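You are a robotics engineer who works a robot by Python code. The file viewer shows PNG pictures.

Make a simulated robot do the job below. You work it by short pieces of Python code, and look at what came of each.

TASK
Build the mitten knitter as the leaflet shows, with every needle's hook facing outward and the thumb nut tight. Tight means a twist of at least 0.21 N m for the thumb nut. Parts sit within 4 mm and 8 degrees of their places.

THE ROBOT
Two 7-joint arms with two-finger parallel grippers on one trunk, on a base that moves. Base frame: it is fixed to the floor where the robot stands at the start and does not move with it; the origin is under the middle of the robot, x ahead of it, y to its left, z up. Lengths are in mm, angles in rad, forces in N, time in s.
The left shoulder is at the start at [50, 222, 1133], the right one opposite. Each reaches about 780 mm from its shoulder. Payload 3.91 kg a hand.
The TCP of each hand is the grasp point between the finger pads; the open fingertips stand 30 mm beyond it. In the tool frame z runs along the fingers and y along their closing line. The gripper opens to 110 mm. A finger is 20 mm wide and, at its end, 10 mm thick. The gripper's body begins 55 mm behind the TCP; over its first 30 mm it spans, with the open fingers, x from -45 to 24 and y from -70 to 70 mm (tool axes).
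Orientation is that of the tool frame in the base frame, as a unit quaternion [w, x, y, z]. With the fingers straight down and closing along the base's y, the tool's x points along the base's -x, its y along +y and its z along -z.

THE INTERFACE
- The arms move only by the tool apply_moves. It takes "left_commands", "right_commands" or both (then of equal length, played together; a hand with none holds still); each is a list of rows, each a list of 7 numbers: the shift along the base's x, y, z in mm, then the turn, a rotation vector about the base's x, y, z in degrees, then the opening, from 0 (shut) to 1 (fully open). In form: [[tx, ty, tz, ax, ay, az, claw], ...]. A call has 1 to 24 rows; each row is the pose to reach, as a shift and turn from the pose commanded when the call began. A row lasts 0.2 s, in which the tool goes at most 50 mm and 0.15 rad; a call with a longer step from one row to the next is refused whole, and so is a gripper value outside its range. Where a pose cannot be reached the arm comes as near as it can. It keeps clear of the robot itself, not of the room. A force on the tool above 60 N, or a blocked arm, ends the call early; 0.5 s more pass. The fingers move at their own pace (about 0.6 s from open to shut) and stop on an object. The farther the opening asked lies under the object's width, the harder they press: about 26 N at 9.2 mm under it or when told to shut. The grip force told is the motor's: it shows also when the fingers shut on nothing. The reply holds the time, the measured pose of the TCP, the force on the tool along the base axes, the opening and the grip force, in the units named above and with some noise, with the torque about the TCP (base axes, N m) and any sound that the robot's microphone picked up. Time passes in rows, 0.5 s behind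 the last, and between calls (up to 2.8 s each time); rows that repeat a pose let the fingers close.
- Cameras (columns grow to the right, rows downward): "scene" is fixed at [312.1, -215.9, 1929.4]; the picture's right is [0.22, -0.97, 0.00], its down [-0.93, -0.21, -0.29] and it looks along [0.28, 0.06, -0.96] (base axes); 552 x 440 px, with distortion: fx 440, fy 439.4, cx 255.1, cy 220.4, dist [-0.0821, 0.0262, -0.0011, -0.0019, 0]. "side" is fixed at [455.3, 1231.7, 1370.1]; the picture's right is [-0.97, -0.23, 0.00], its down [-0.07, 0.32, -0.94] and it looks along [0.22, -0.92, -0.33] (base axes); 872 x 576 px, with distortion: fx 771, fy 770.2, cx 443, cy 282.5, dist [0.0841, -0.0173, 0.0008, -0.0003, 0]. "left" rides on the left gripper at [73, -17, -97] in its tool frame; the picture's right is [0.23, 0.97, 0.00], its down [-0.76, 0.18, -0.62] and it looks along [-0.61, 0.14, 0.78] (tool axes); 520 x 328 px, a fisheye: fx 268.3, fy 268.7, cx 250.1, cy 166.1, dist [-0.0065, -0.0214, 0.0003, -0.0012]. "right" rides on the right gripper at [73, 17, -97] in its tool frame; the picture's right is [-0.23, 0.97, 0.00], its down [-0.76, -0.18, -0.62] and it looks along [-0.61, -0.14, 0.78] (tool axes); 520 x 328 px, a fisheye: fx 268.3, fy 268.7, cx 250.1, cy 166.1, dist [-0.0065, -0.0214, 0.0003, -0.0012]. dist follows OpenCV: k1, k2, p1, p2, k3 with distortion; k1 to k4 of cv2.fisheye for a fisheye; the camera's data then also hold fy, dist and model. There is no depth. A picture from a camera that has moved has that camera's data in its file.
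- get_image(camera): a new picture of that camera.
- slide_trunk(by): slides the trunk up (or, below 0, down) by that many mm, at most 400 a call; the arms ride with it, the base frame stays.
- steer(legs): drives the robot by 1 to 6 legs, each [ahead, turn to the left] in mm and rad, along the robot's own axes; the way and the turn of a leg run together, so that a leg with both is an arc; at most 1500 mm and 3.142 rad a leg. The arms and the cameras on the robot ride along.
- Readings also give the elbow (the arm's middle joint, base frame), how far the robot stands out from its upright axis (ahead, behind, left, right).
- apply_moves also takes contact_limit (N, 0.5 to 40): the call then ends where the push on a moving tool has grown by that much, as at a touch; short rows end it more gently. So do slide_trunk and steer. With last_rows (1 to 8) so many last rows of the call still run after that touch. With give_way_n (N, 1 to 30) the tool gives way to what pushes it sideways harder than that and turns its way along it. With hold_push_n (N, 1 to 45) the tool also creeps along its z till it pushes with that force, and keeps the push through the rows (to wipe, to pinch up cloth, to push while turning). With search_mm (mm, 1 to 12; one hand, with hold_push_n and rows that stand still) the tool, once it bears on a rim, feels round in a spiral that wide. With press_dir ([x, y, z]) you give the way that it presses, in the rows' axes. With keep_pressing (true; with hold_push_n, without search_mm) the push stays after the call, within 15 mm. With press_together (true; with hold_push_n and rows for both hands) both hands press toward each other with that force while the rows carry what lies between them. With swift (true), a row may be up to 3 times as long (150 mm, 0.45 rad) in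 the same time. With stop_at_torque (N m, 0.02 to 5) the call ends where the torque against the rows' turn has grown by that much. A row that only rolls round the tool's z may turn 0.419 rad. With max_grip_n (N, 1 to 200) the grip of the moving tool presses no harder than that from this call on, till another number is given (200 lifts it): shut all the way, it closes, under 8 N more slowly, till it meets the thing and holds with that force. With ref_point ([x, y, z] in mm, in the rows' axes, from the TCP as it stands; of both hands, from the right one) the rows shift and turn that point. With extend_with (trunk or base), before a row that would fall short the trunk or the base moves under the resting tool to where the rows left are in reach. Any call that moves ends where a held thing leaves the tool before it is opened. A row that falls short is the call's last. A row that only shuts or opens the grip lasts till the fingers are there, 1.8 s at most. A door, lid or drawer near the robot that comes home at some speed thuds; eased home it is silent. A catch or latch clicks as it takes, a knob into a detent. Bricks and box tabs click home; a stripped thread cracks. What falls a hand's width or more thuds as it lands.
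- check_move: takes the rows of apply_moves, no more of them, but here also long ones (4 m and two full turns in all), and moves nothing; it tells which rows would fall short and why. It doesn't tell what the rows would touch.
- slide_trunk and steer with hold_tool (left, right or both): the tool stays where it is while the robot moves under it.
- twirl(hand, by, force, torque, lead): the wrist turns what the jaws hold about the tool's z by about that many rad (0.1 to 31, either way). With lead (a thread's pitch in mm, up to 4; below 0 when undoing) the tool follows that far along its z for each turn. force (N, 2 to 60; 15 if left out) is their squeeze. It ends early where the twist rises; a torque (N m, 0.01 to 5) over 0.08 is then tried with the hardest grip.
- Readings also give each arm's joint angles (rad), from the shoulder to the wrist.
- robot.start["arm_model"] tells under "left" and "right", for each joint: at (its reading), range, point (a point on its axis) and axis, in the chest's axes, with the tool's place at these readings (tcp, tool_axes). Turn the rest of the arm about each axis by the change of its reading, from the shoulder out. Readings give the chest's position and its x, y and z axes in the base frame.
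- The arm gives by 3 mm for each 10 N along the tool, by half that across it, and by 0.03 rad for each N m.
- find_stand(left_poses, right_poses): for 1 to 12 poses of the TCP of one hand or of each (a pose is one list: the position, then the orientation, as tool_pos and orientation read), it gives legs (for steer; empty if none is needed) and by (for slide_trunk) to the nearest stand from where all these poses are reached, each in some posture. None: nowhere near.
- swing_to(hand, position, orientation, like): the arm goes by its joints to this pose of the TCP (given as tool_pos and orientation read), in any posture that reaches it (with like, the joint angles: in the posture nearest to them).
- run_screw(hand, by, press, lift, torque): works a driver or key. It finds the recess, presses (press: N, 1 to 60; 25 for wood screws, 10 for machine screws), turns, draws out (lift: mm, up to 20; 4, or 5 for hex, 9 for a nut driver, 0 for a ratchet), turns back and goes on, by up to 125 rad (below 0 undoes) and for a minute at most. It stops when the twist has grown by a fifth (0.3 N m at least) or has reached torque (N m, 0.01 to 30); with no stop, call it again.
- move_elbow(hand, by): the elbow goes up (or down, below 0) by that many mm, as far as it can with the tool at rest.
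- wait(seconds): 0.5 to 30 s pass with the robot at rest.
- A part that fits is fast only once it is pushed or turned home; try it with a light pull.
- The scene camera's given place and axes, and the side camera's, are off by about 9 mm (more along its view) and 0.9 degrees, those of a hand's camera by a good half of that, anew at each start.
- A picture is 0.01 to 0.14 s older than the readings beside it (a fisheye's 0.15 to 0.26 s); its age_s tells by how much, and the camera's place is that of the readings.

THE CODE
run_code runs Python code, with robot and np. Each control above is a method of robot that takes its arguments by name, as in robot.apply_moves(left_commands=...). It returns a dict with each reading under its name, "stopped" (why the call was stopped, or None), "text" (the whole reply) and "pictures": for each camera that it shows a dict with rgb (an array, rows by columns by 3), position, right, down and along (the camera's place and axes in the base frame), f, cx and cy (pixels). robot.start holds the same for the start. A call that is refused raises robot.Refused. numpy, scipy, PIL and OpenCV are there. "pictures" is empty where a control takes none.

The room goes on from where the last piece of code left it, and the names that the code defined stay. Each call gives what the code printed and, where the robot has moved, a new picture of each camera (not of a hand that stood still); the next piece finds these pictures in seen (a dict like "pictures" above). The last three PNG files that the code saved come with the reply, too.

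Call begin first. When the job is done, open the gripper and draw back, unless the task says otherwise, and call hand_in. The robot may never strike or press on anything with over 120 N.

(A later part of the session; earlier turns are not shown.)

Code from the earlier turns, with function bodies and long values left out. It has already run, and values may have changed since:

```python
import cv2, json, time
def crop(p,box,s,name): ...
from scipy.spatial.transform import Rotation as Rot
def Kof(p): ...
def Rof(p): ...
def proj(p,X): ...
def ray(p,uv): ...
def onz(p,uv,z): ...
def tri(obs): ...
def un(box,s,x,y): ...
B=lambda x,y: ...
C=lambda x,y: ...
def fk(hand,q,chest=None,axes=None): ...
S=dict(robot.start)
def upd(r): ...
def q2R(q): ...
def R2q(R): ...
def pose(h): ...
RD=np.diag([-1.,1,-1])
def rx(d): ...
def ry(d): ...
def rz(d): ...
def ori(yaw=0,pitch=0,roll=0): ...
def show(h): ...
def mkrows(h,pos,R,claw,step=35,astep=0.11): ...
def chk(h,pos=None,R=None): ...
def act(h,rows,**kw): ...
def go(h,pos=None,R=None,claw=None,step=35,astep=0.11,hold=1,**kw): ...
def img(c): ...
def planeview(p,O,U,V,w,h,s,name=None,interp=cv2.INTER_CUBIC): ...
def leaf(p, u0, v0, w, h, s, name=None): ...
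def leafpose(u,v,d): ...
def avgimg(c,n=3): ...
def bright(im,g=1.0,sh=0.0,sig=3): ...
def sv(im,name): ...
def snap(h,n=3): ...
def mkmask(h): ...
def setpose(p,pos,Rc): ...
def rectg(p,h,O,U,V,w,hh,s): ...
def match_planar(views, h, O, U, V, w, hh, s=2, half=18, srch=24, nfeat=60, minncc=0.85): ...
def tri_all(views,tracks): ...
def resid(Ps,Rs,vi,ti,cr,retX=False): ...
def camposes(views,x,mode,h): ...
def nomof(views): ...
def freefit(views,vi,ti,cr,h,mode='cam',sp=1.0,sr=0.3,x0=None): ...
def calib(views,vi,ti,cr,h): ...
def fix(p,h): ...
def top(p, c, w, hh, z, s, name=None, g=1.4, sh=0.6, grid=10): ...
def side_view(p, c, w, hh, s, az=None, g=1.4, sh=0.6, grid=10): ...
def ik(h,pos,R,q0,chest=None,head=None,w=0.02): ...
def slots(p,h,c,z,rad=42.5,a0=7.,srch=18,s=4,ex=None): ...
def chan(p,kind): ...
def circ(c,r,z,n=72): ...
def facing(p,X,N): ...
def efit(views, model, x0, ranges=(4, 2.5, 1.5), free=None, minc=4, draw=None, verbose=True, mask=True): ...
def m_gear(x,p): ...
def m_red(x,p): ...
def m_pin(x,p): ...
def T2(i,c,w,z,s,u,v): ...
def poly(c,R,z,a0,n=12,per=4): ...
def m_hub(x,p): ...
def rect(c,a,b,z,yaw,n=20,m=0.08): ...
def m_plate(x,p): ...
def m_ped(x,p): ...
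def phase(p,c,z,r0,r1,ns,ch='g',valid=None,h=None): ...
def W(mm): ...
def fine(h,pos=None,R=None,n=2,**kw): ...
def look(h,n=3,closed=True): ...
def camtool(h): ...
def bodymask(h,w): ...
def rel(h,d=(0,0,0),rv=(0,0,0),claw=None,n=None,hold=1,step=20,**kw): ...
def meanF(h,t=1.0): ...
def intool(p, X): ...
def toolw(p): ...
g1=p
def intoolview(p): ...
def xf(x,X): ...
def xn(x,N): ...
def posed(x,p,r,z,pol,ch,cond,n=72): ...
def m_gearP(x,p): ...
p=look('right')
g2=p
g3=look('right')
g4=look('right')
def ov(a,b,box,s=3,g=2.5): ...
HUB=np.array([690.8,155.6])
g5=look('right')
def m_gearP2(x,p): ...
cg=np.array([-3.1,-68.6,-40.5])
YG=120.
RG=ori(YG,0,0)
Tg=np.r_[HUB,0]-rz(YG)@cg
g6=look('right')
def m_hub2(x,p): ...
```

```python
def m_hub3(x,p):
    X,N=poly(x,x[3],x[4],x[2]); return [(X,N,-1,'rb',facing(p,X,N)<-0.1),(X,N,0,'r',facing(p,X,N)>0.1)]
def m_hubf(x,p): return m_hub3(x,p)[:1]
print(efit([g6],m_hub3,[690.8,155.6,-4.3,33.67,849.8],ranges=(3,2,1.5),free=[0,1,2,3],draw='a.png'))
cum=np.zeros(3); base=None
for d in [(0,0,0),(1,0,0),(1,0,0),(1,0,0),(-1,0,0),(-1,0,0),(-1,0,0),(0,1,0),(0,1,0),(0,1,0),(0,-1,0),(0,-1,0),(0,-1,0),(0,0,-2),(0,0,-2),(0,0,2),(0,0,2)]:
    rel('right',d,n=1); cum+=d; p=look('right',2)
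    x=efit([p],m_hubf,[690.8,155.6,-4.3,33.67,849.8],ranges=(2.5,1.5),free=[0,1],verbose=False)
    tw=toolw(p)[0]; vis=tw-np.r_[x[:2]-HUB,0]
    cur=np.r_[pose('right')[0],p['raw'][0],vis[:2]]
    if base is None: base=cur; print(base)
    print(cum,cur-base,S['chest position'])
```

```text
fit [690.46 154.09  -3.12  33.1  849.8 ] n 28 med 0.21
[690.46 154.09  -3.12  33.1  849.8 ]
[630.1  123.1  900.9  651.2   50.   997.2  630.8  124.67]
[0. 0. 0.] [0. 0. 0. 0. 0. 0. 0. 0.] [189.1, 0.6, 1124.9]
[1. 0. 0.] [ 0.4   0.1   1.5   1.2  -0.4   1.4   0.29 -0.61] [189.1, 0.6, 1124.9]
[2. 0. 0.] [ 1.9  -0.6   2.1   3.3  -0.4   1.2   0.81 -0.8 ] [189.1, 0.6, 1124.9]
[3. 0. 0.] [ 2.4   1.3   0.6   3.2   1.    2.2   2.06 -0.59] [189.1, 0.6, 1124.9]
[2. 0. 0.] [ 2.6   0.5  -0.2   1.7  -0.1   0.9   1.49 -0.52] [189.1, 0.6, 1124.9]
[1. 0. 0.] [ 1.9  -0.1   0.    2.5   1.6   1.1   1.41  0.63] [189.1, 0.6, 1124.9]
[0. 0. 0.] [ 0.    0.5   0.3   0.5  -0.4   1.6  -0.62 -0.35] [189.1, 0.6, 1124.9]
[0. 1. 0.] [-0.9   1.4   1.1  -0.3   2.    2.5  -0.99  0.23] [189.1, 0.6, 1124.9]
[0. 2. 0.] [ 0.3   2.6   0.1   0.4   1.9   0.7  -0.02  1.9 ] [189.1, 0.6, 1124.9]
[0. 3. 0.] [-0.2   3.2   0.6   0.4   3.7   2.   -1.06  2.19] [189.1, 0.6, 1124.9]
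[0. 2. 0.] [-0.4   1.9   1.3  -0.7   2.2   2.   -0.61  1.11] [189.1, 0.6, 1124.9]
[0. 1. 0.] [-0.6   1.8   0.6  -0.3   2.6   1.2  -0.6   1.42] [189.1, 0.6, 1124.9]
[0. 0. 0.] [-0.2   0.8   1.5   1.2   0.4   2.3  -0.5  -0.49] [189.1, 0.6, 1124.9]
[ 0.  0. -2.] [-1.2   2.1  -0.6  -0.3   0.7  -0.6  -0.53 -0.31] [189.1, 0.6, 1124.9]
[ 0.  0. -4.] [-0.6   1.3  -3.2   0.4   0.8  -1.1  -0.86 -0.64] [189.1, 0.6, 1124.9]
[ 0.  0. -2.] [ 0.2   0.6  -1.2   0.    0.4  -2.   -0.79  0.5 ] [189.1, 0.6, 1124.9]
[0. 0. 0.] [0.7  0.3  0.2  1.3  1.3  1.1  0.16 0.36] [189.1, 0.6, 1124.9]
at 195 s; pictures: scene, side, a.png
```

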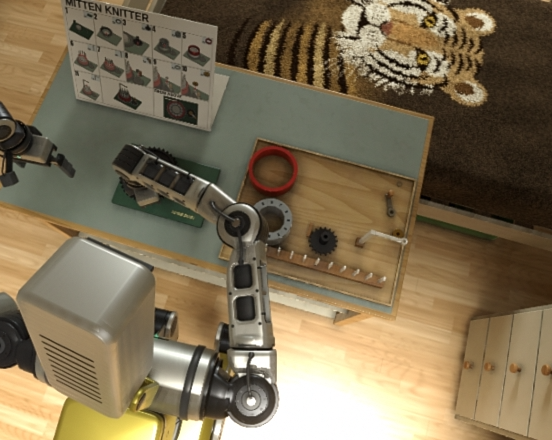

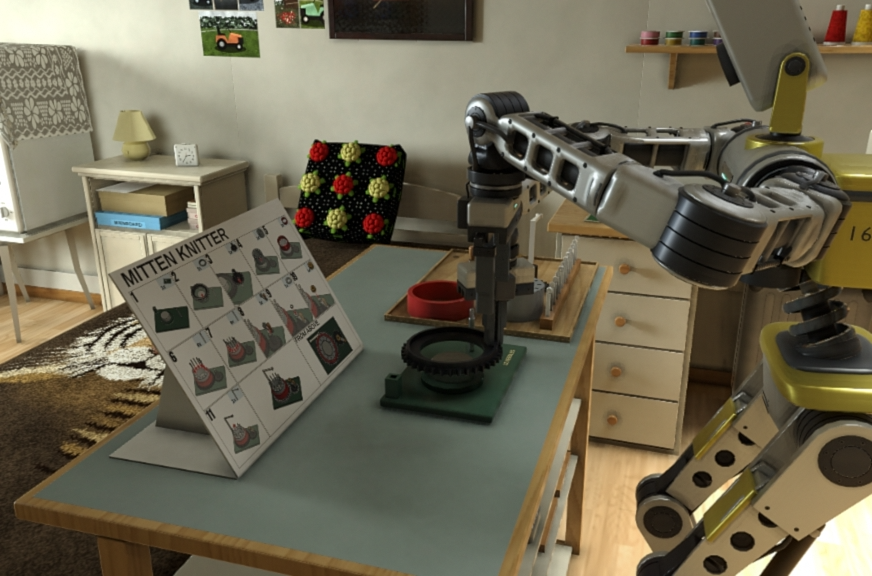

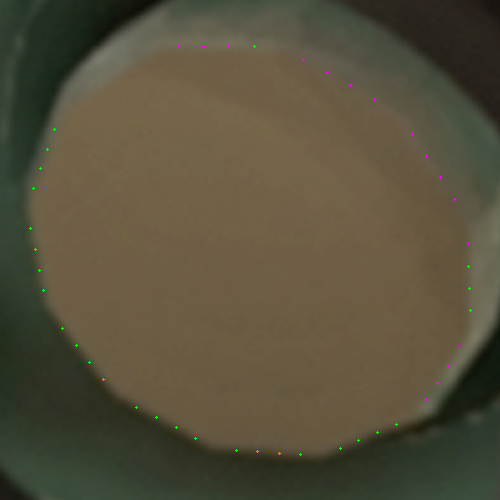

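```python
cum=np.zeros(3); TS=[]
for d in [(0,0,0),(.5,0,0),(.5,0,0),(1,0,0),(-.5,0,0),(-.5,0,0),(-1,0,0),(0,.5,0),(0,.5,0),(0,1,0),(0,-.5,0),(0,-.5,0),(0,-1,0),(0,0,-2),(0,0,-2),(0,0,2),(0,0,2),(10,0,0),(-10,0,0),(0,-10,0),(0,10,0),(0,0,10),(0,0,-10)]:
    rel('right',d,n=1); cum+=d; p=look('right',2); TS.append((cum.copy(),p))
t0=np.mean([toolw(p)[0]-c for c,p in TS],0); print(t0,np.mean([p['tool'][0]-c for c,p in TS],0))
def attool(p,t):
    return setpose(p,p['position']+t-toolw(p)[0],Rof(p))
for c,p in TS:
    q=attool(p,t0+c)
    x=efit([q],m_hubf,[690.8,155.6,-4.3,33.3,849.8],ranges=(2.5,1.5),free=[0,1],verbose=False)
    print(c,x[:2]-HUB,Rot.from_matrix(toolw(p)[1]@RG.T).as_rotvec()*57.3,p['tool'][0]-t0-c)
```

```text
[629.67 123.09 901.91] [629.57 123.36 901.74]
[0. 0. 0.] [-0.61 -1.26] [ 0.33 -0.25 -0.05] [ 1.13  0.31 -0.81]
[0.5 0.  0. ] [-0.24 -1.05] [ 0.33 -0.25 -0.05] [ 0.63  0.21 -0.81]
[1. 0. 0.] [ 0.41 -1.22] [ 0.33 -0.25 -0.05] [ 0.13  0.21 -0.81]
[2. 0. 0.] [ 0.05 -0.82] [ 0.35 -0.28 -0.11] [-1.37 -0.29 -1.21]
[1.5 0.  0. ] [-0.38 -0.89] [ 0.36 -0.28 -0.12] [-0.97 -0.39 -0.71]
[1. 0. 0.] [-0.19 -1.05] [ 0.37 -0.26 -0.09] [ 0.43  0.01 -0.11]
[0. 0. 0.] [ 0.25 -0.17] [ 0.34 -0.26 -0.14] [-0.07  0.11 -0.41]
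[0.  0.5 0. ] [-0.58 -1.19] [ 0.32 -0.27 -0.04] [0.23 1.51 0.59]
[0. 1. 0.] [-0.61 -0.64] [ 0.32 -0.28 -0.06] [0.33 0.91 0.59]
[0. 2. 0.] [-0.59 -1.16] [ 0.35 -0.23 -0.08] [0.43 0.21 0.29]
[0.  1.5 0. ] [-0.54 -1.67] [ 0.35 -0.23 -0.07] [0.43 0.71 0.29]
[0. 1. 0.] [-0.12 -0.71] [ 0.35 -0.27 -0.2 ] [ 0.33 -0.09  0.09]
[0. 0. 0.] [-0.61 -0.96] [ 0.34 -0.24 -0.11] [0.63 0.51 1.39]
[ 0.  0. -2.] [-0.23 -0.31] [ 0.33 -0.28 -0.05] [0.33 0.31 0.99]
[ 0.  0. -4.] [-0.15 -1.8 ] [ 0.35 -0.27 -0.11] [0.33 0.51 2.09]
[ 0.  0. -2.] [ 0.29 -1.26] [ 0.36 -0.24 -0.1 ] [-0.47  0.81  0.19]
[0. 0. 0.] [ 0.44 -1.06] [ 0.34 -0.3  -0.1 ] [-0.77  0.51 -0.71]
[10.  0.  0.] [ 0.06 -0.79] [ 0.36 -0.32 -0.02] [-0.27  0.81 -0.91]
[0. 0. 0.] [ 0.64 -0.33] [ 0.32 -0.28 -0.19] [-0.47 -0.29 -0.11]
[  0. -10.   0.] [ 0.01 -1.15] [ 0.34 -0.32 -0.07] [-2.17 -0.39  0.19]
[0. 0. 0.] [ 1.02 -0.36] [ 0.36 -0.26 -0.09] [-0.07  0.31 -0.51]
[ 0.  0. 10.] [ 0.68 -0.34] [ 0.34 -0.33 -0.09] [-0.47 -0.19 -1.51]
[0. 0. 0.] [ 0.74 -0.24] [ 0.33 -0.26 -0.06] [-0.67 -0.19 -2.01]
at 220 s; pictures: scene, side
```

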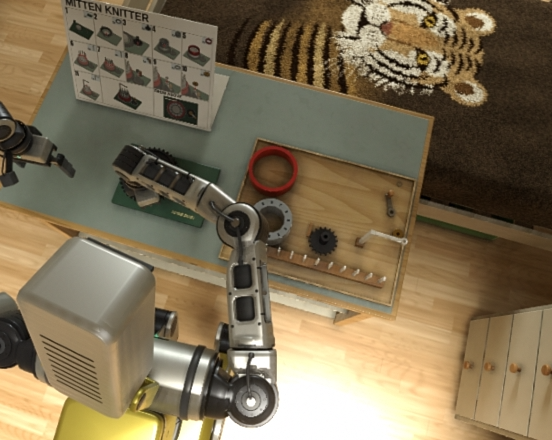

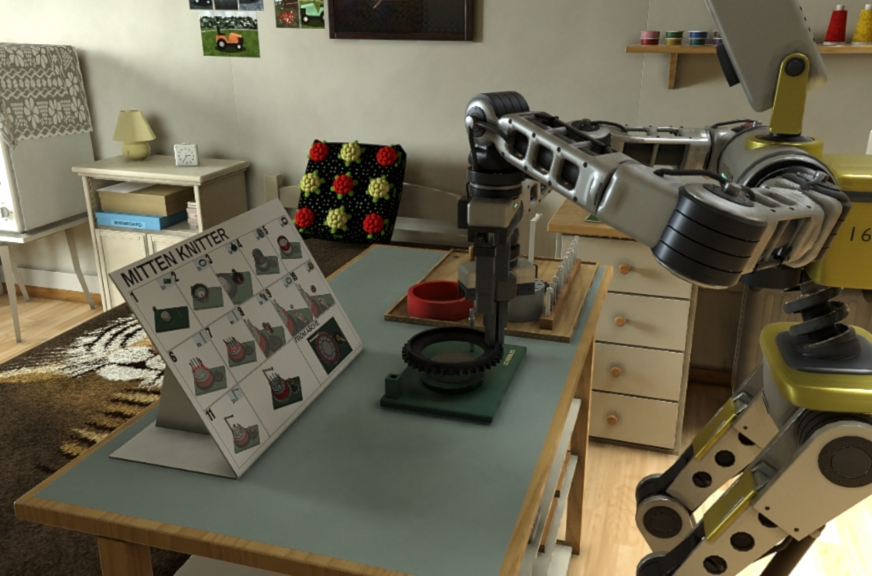

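```python
def gear_err(p):
    xq=efit([intoolview(p)],m_gearP2,[-3.1,-68.3,-40.2,1,0,50.65,0],ranges=(2.5,1.5),free=[0,1,2,3,4],verbose=False)
    x=efit([p],m_hubf,[690.8,155,-4.3,33.3,849.8],ranges=(2.5,1.5),free=[0,1],verbose=False)
    t,R=toolw(p); c=t+R@RD@np.array([-3.1,-68.3,-40.2]); c2=t+R@RD@xq[:3]
    n=R@RD@xn(xq,np.array([0,0,1.]))
    print('inhand',xq[:5],'gear',c,c2,'n',n*57.3,'hub',x[:2]); return c,x[:2]
RG=ori(YG,0,-1.0)
go('right',pose('right')[0],RG); p=look('right'); c,hb=gear_err(p)
print(phase(p,c,c[2]+8,75,79,[38],'gr',valid=lambda a:((a>270)&(a<340))*1.),phase(p,c,c[2]+4,75,79,[38],'gr',valid=lambda a:((a>270)&(a<340))*1.),(-89.56)%(360/38))
top(p,c,190,190,c[2]+8.5,5,'a.png',g=2.5);
```

```text
inhand [ -3.04 -67.77 -39.97   1.37   0.22] gear [691.4  154.01 862.5 ] [690.91 153.8  862.73] n [ 0.55  0.57 57.29] hub [691.07 154.09]
[(38, np.float64(8.8), np.float64(4.18))] [(38, np.float64(6.4), np.float64(-3.68))] 5.176842105263148
at 221 s; pictures: scene, side, a.png
```

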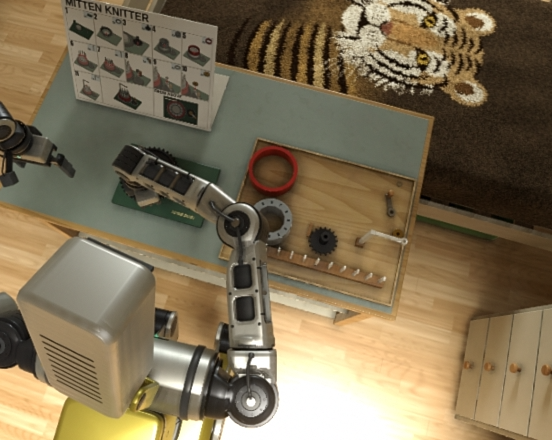

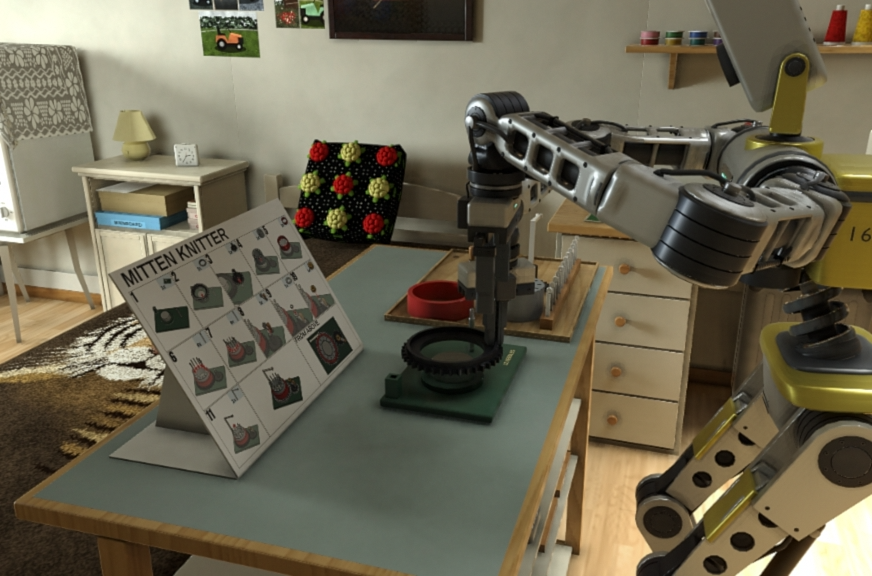

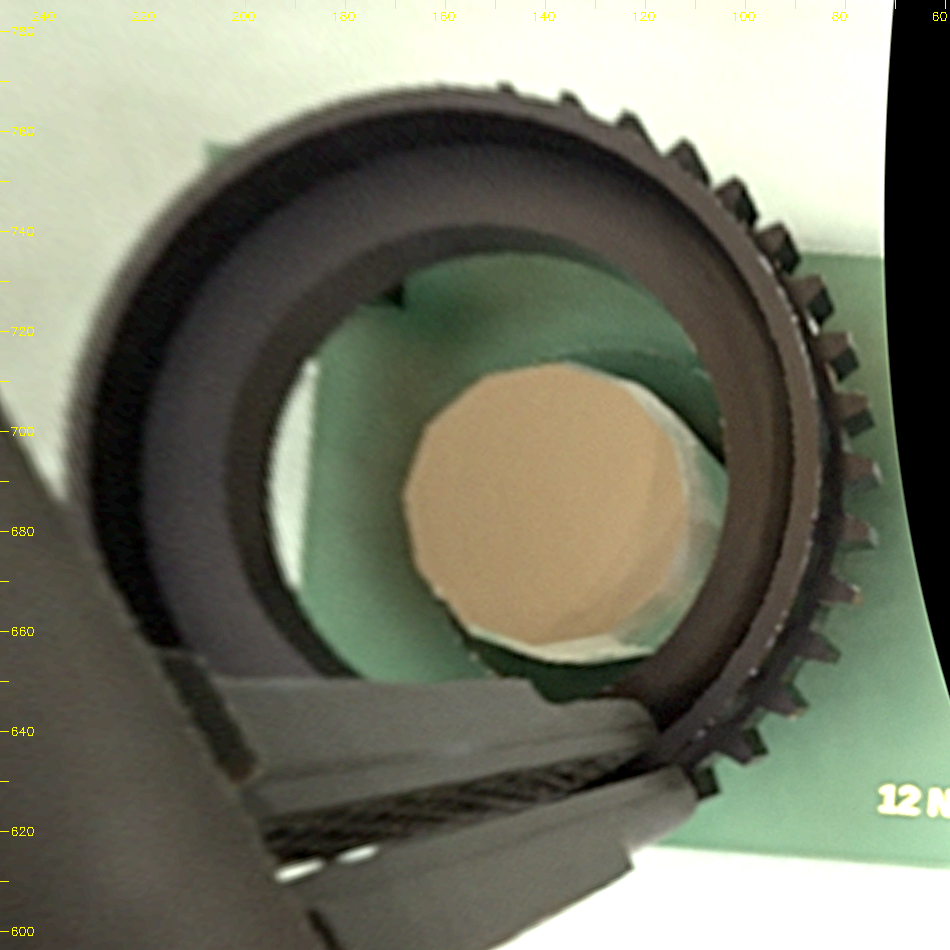

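```python
r=rel('right',(0,0.3,-35),step=5,contact_limit=4); show('right')
p=look('right'); c,hb=gear_err(p)
crop(bright(p['rgb'],2),(20,0,320,240),4,'a.png')
```

```text
right t 222.9 p [630.2 123.8 867.3] ypr [119.84  -0.01  -0.67] F [-0.1, -0.2, -1.8] T [-0.03, 0.05, 0.01] w 4.1 g 25.9 stop None
   q [1.569, -0.218, -1.833, 1.065, 1.689, -1.333, -0.824] elb [526.0, -141.6, 1119.1] base [190.7, -0.3, -0.005] chest [189.8, 0.6, 1124.8]
inhand [ -4.   -59.93 -33.65   1.11   2.82] gear [690.59 155.15 827.97] [683.73 150.16 834.44] n [-0.92  2.66 57.23] hub [691.1  155.82]
at 223 s; pictures: scene, right, side, a.png
```

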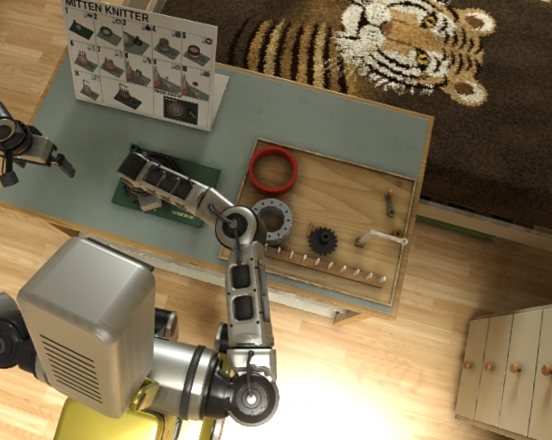

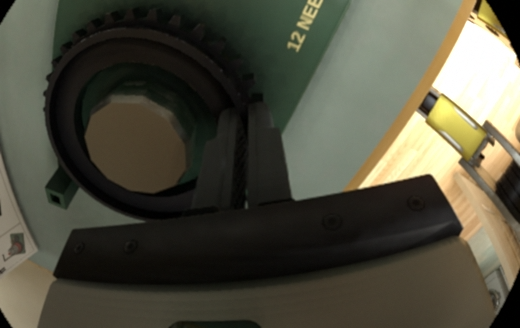

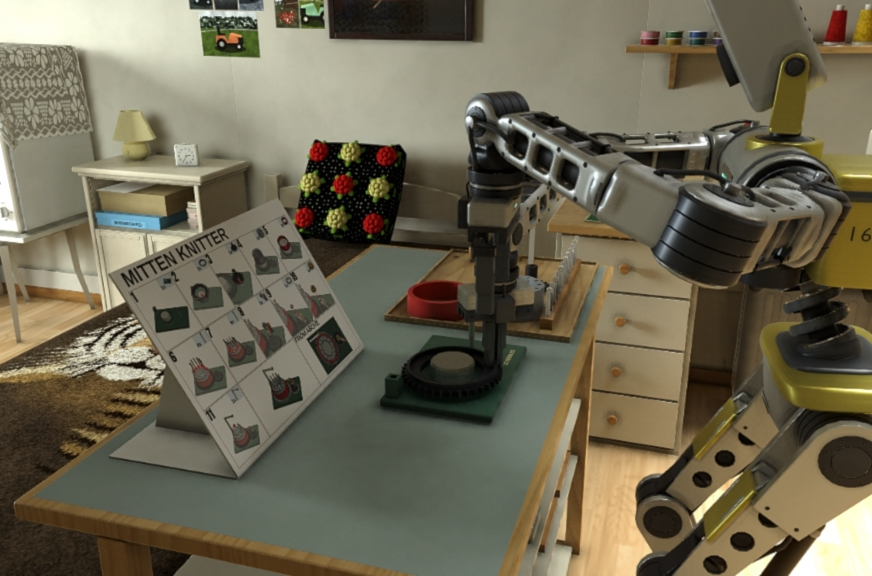

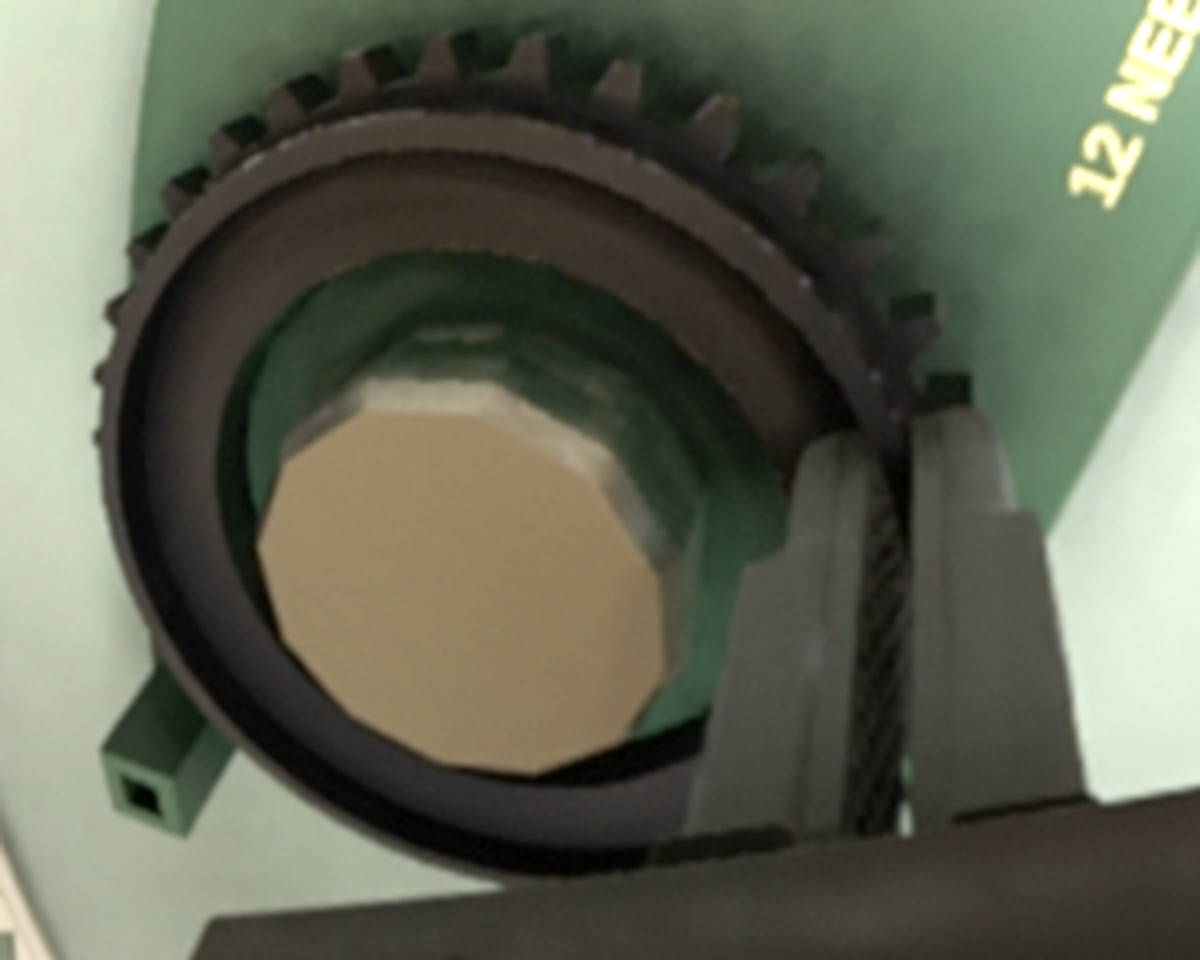

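```python
r=rel('right',(0.3,0.4,0),n=1)
r=rel('right',(0,0,-16),n=16,contact_limit=2.5); show('right'); print(meanF('right')); show('right')
p=look('right'); crop(bright(p['rgb'],2),(20,0,320,240),4,'a.png')
```

```text
STOP: stopped in row 4 (right hand): the force on the tool changed by as much as was asked; the commanded pose now lies on the row's line, as far along as the tool got
right t 225.3 p [630.4 123.7 864.8] ypr [119.84  -0.01  -0.67] F [0.0, 0.0, -1.6] T [-0.04, 0.09, 0.03] w 4.1 g 25.9 stop stopped in row 4 (right hand): the force on the tool changed by as much as was asked; the commanded pose now lies on the row's line, as far along as the tool got
   q [1.566, -0.218, -1.833, 1.065, 1.688, -1.332, -0.824] elb [525.6, -142.6, 1118.2] base [190.7, -0.3, -0.005] chest [189.7, 0.5, 1124.7]
[ 0.16 -0.04 -1.58]
right t 226.3 p [630.5 123.7 864.9] ypr [119.84  -0.01  -0.67] F [0.7, -0.6, -1.8] T [-0.07, 0.1, -0.01] w 4.1 g 26.2 stop None
   q [1.566, -0.218, -1.833, 1.065, 1.688, -1.332, -0.824] elb [525.6, -142.6, 1118.2] base [190.7, -0.3, -0.005] chest [189.8, 0.5, 1124.8]
at 227 s; pictures: scene, side, a.png
```

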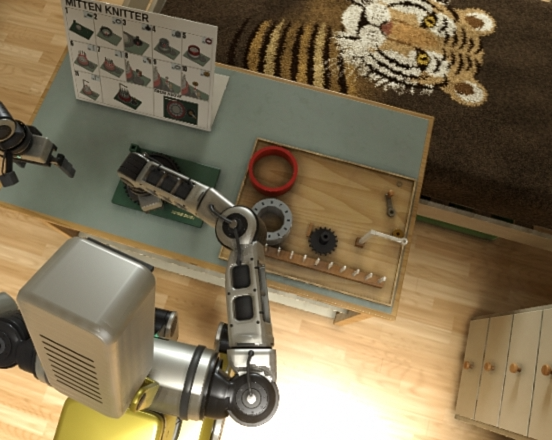

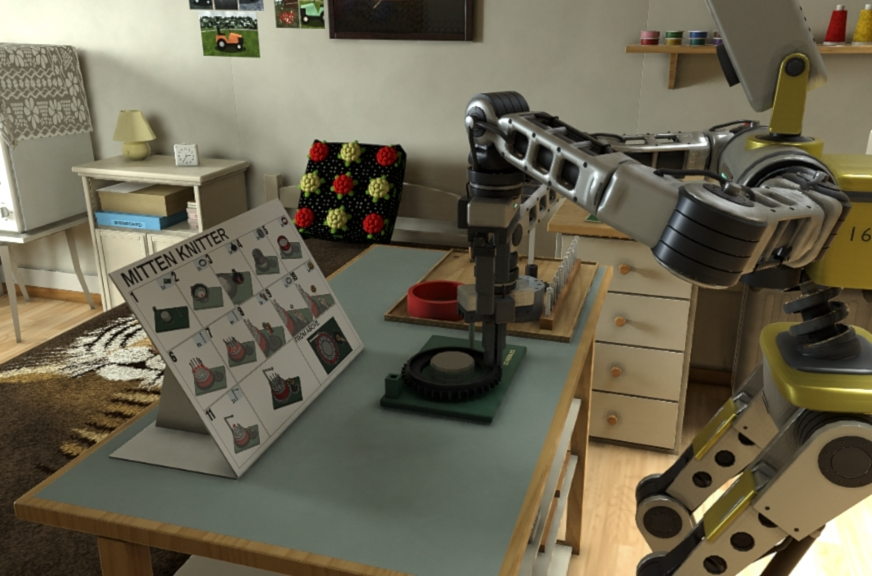

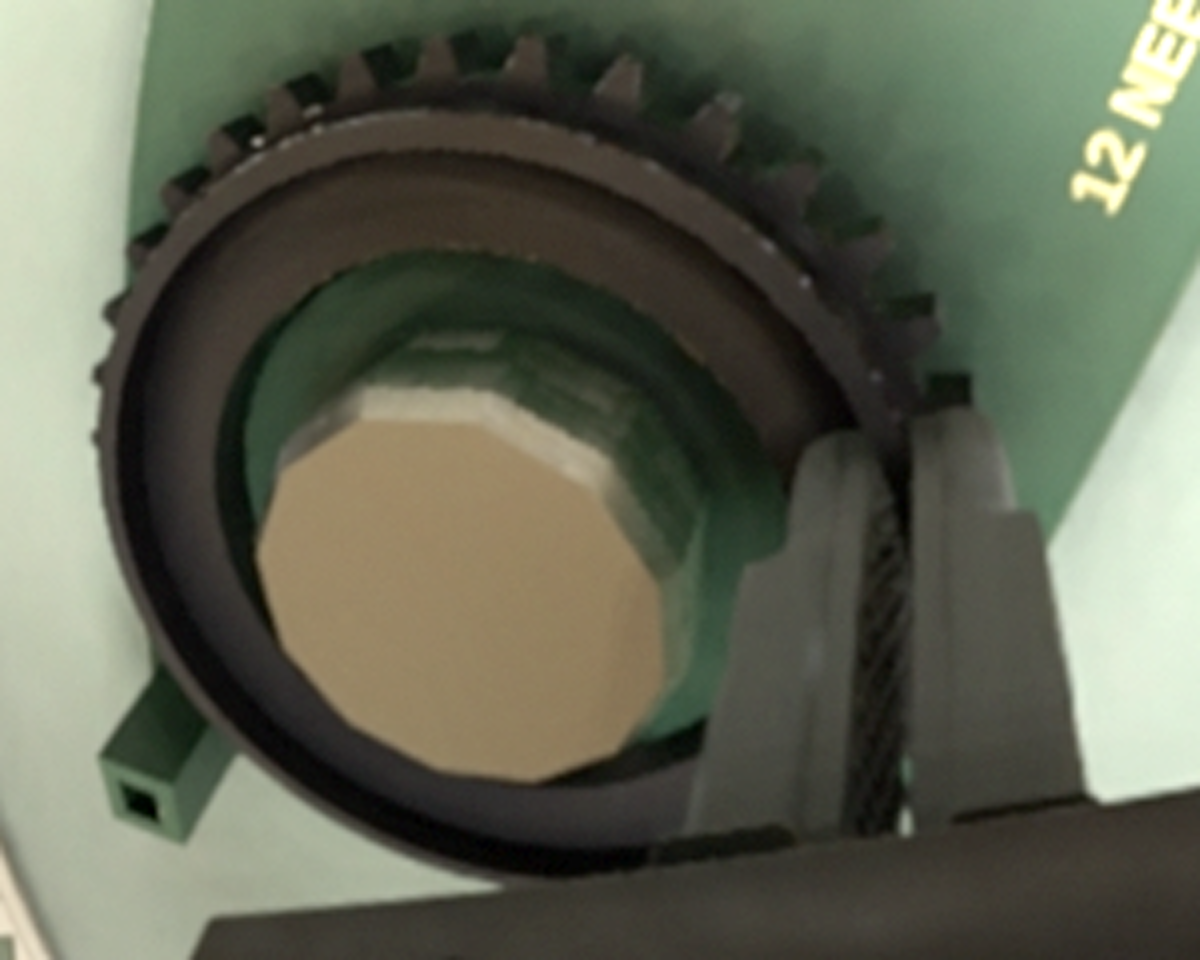

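```python
def FT(h,n=6):
    F=[];T=[]
    for i in range(n):
        r=upd(robot.wait(seconds=0.5)); F.append(r[h+'_mean force']); T.append(r[h+'_torque'])
    return np.mean(F,0),np.mean(T,0)
F0,T0=FT('right',10); print(F0,T0)
for i in range(3):
    rel('right',(0,0,-0.8),n=1); F,T=FT('right',8); dF,dT=F-F0,T-T0; print(pose('right')[0],dF,dT*1000)
    if dF[2]>2.5: break
if dF[2]>1: 
    rr=np.array([-dT[1],dT[0]])*1000/dF[2]; print('contact at',pose('right')[0][:2]+rr,'from hub',pose('right')[0][:2]+rr-HUB)
```

```text
[ 0.06 -0.01 -1.57] [-0.05  0.1   0.  ]
[629.9 124.7 864. ] [-0.42 -1.48  2.01] [-66.5 -56.5 -48.5]
[629.9 124.6 863.9] [-2.12 -1.67  3.75] [-94.   -19.   -67.25]
contact at [634.96  99.55] from hub [-55.84 -56.05]
at 241 s; pictures: scene, side
```

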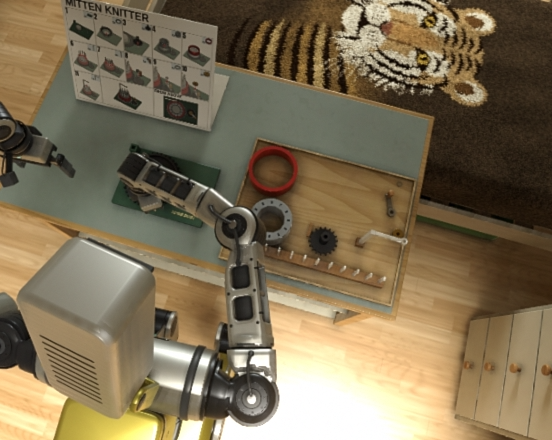

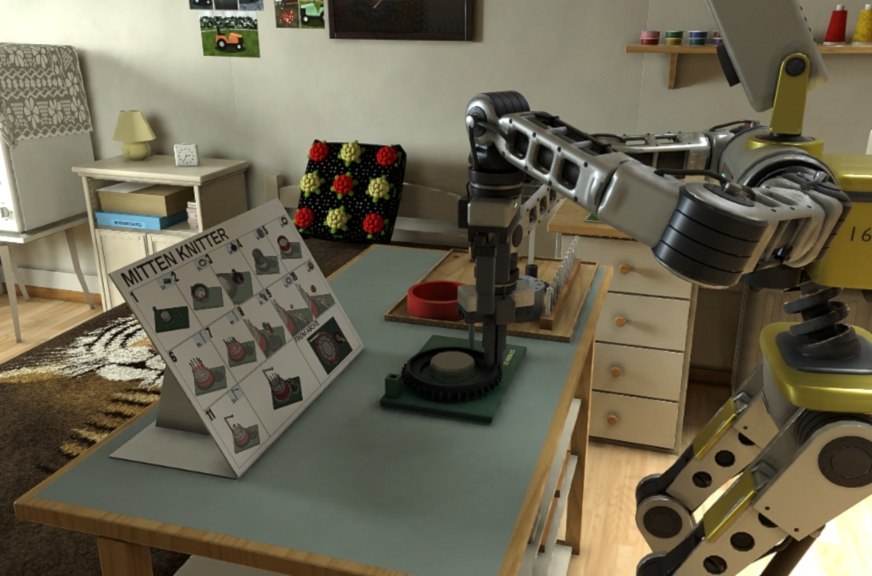

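```python
rel('right',(-0.6,-0.6,0.5),n=1); F,T=FT('right',4); print(pose('right')[0],F-F0,(T-T0)*1000)
for i in range(14):
    rel('right',(0,0,-1),n=1); F,T=FT('right',2); dF,dT=F-F0,T-T0; print(pose('right')[0],dF,dT*1000)
    if dF[2]>3.5: break
    if np.linalg.norm(dF[:2])>1: rel('right',np.r_[dF[:2]*0.15,0],n=1)
p=look('right'); crop(bright(p['rgb'],2),(20,0,320,240),4,'a.png')
```

```text
[628.5 124.2 863.1] [-0.31 -0.07 -0.23] [  6.   13.5 -16. ]
[628.4 124.1 862.6] [ 0.08 -0.01  0.05] [ 11. -14.  -6.]
[628.7 123.5 862. ] [ 0.07 -0.09  0.15] [21.  1. -6.]
[628.7 123.3 861.5] [ 0.19 -0.08 -0.12] [ 31. -19.   4.]
[631.1 123.7 860.7] [ 0.17 -0.16 -0.15] [ 26.  11. -11.]
[630.  122.6 857.8] [-0.07 -0.14  0.02] [-9.  1.  9.]
[629.9 122.5 858.1] [ 0.29 -0.13 -0.25] [  6. -14.  14.]
[629.6 124.7 856.3] [-0.3  -0.9   0.53] [ 11. -34. -26.]
[629.6 124.1 855.8] [-0.26 -0.29  0.53] [ 66. -64. -31.]
[629.6 124.1 855.6] [ 0.14 -0.41  3.82] [ 61. -19. -11.]
at 258 s; pictures: scene, right, side, a.png
```

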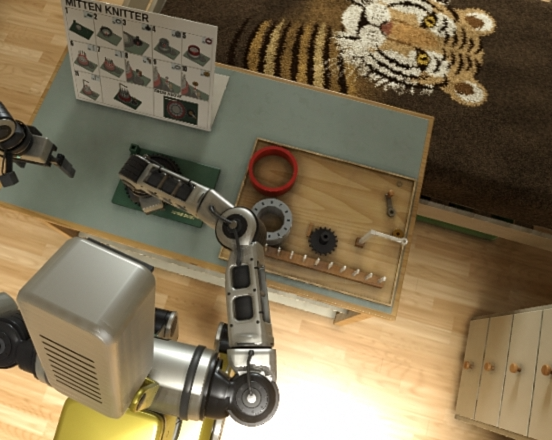

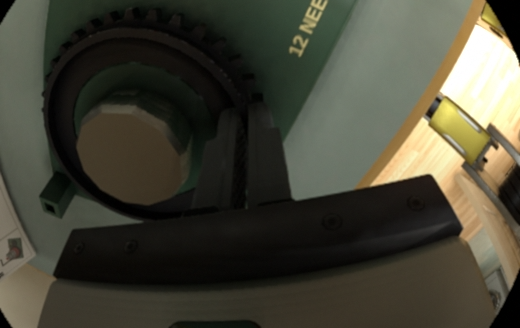

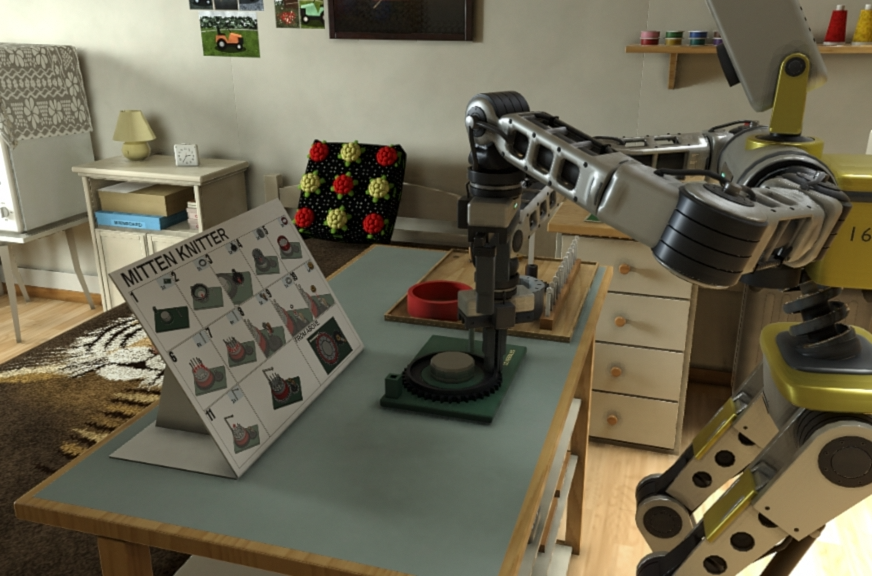

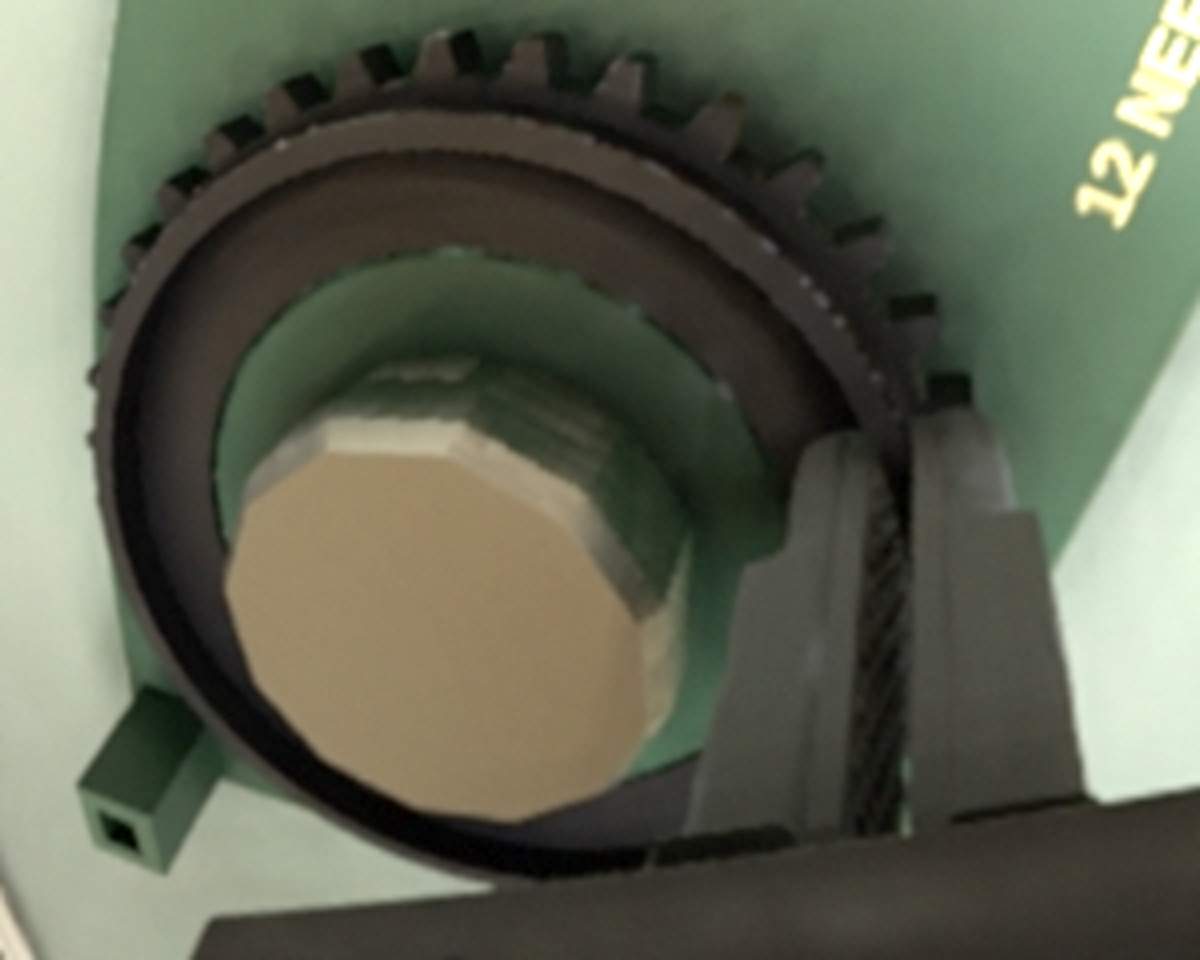

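```python
rel('right',(0,0,0.6),n=1); rel('right',claw=W(13),n=1,hold=2); rel('right',(0,0,100),step=15); 
BR_=[]
for T,R in [((650,70,965),ori(90,0)),((680,70,965),ori(45,-8)),((660,80,960),ori(0,-5)),((670,60,950),ori(130,0))]:
    c=chk('right',T,R)
    if 'every' not in c: print(T,c); continue
    go('right',T,R,claw=1); BR_.append(look('right')); 
show('right')
sv(np.hstack([top(p,(686,100),200,200,823,3.8,g=2.2) for p in BR_[:2]]),'a.png')
sv(np.hstack([top(p,(682,42),40,40,894,9) for p in BR_]),'b.png')
```

```text
right t 273.3 p [669.6  59.6 949. ] ypr [130.2   -0.09   0.46] F [0.2, -0.2, 0.2] T [0.03, 0.02, 0.0] w 109.7 g 0.0 stop None
   q [1.7, -0.035, -1.716, 1.126, 1.754, -1.501, -1.127] elb [534.9, -194.8, 1159.3] base [190.7, -0.3, -0.005] chest [188.9, -0.6, 1122.3]
at 273 s; pictures: scene, right, side, a.png, b.png
```

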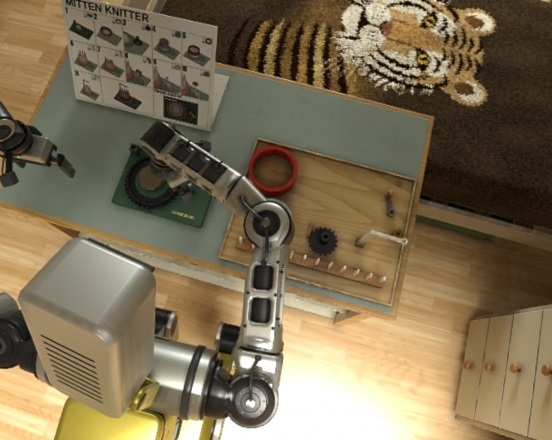

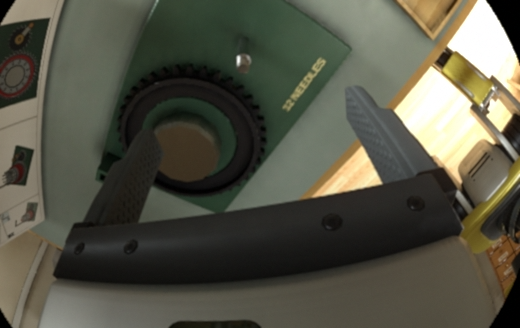

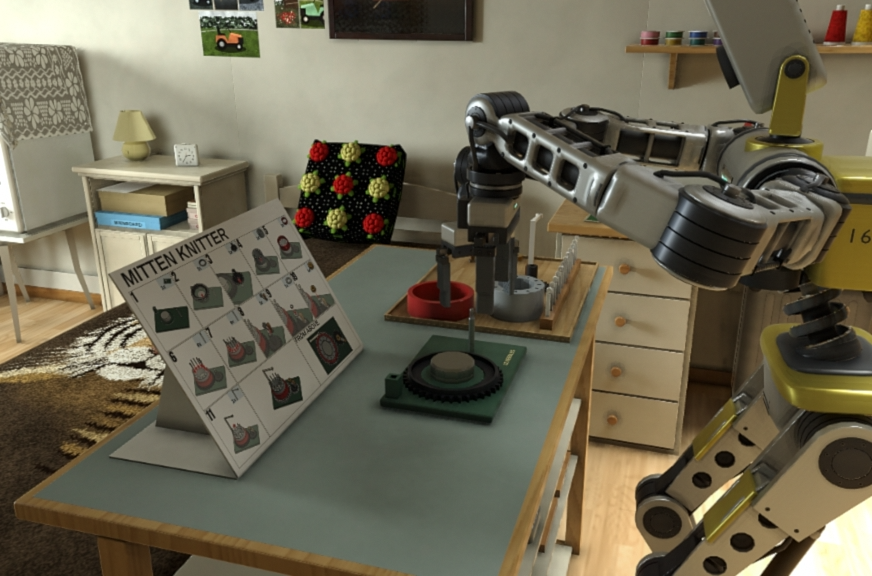

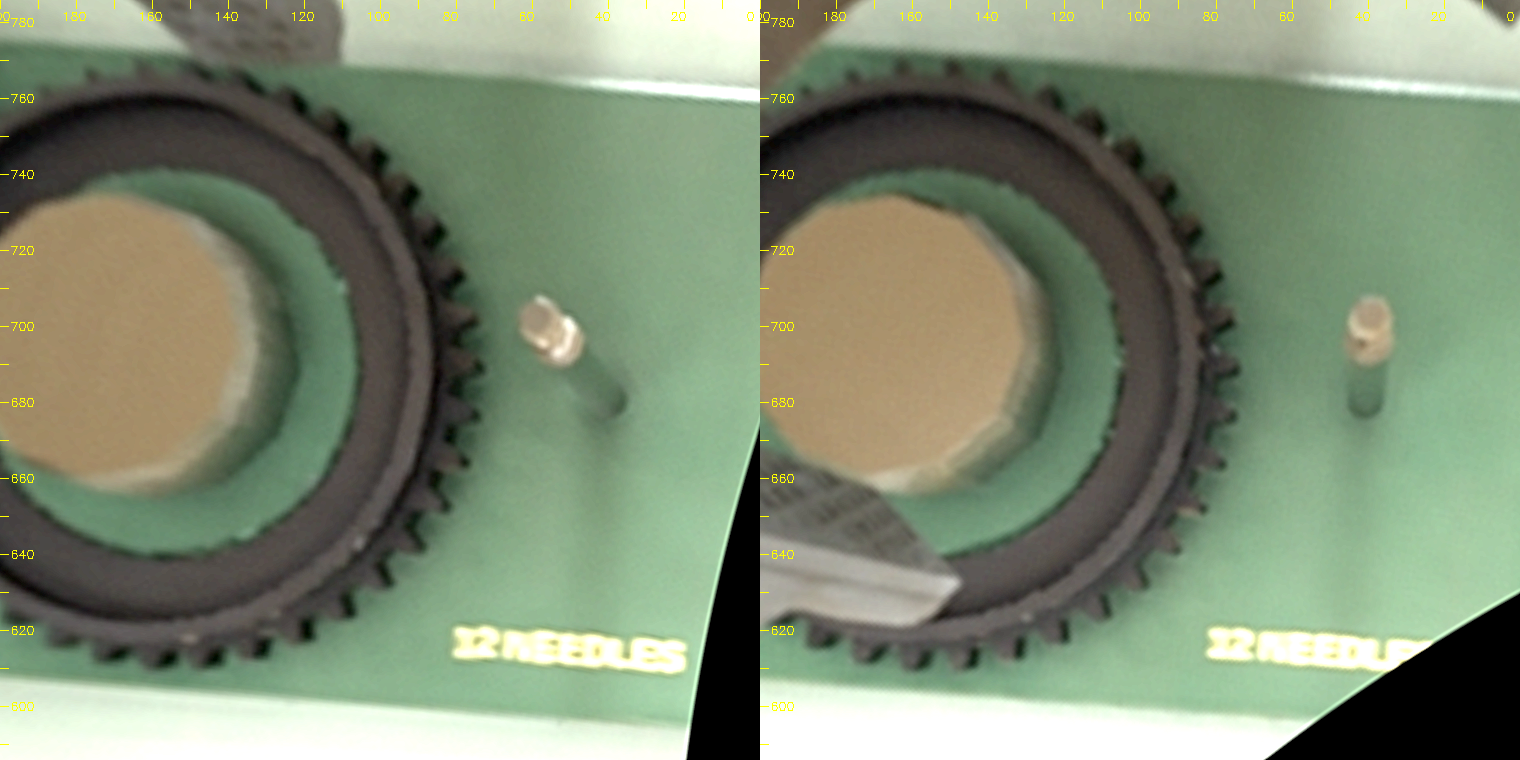

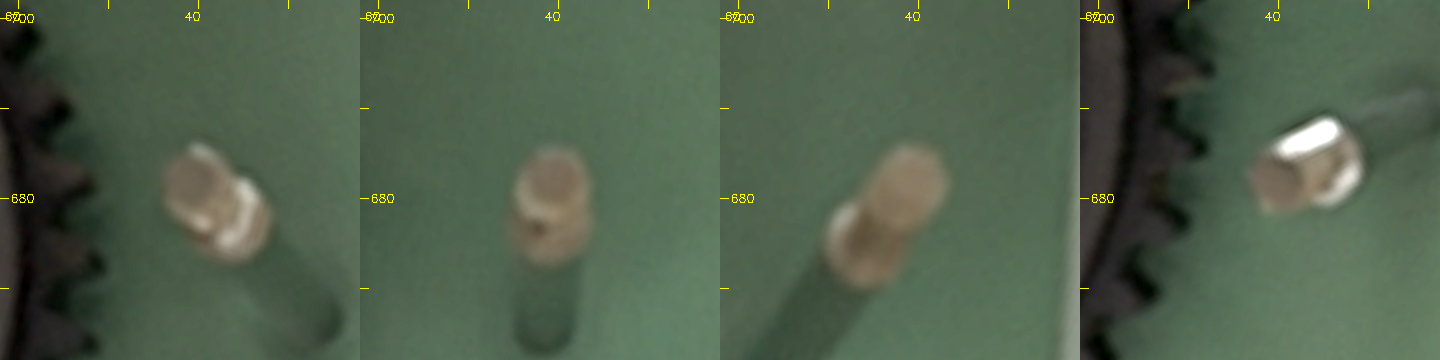

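```python
POST=np.array([681.9,40.9])
go('right',(660,-60,1000),ori(60),claw=W(40)); go('right',(622.6,-325.9,1000),ori(0)); go('right',(622.6,-325.9,905),ori(0),step=20); show('right')
p=look('right'); 
def m_pin2(x,p):
    X,N=circ(x,4.9,x[2],24); return [(X,N,1,'g',np.ones(24,bool))]
x=efit([p],m_pin2,[622.6,-325.9,857.7],free=[0,1],ranges=(3,2),mask=False)
print(intool(p,x))
top(p,x,100,100,815,8,'a.png',g=2);
```

```text
right t 280.5 p [ 620.6 -326.2  905.6] ypr [ 0.   -0.   -0.11] F [-0.3, -0.2, 0.1] T [0.01, -0.01, 0.01] w 40.2 g 0.0 stop None
   q [1.848, 1.105, -2.004, 1.792, 1.651, -1.365, 0.651] elb [383.8, -479.7, 1151.5] base [190.7, -0.3, -0.005] chest [188.6, -0.3, 1119.6]
fit [ 622.48 -326.43  857.7 ] n 24 med 0.31
[-1.01 -0.23 48.72]
at 281 s; pictures: scene, right, side, a.png
```

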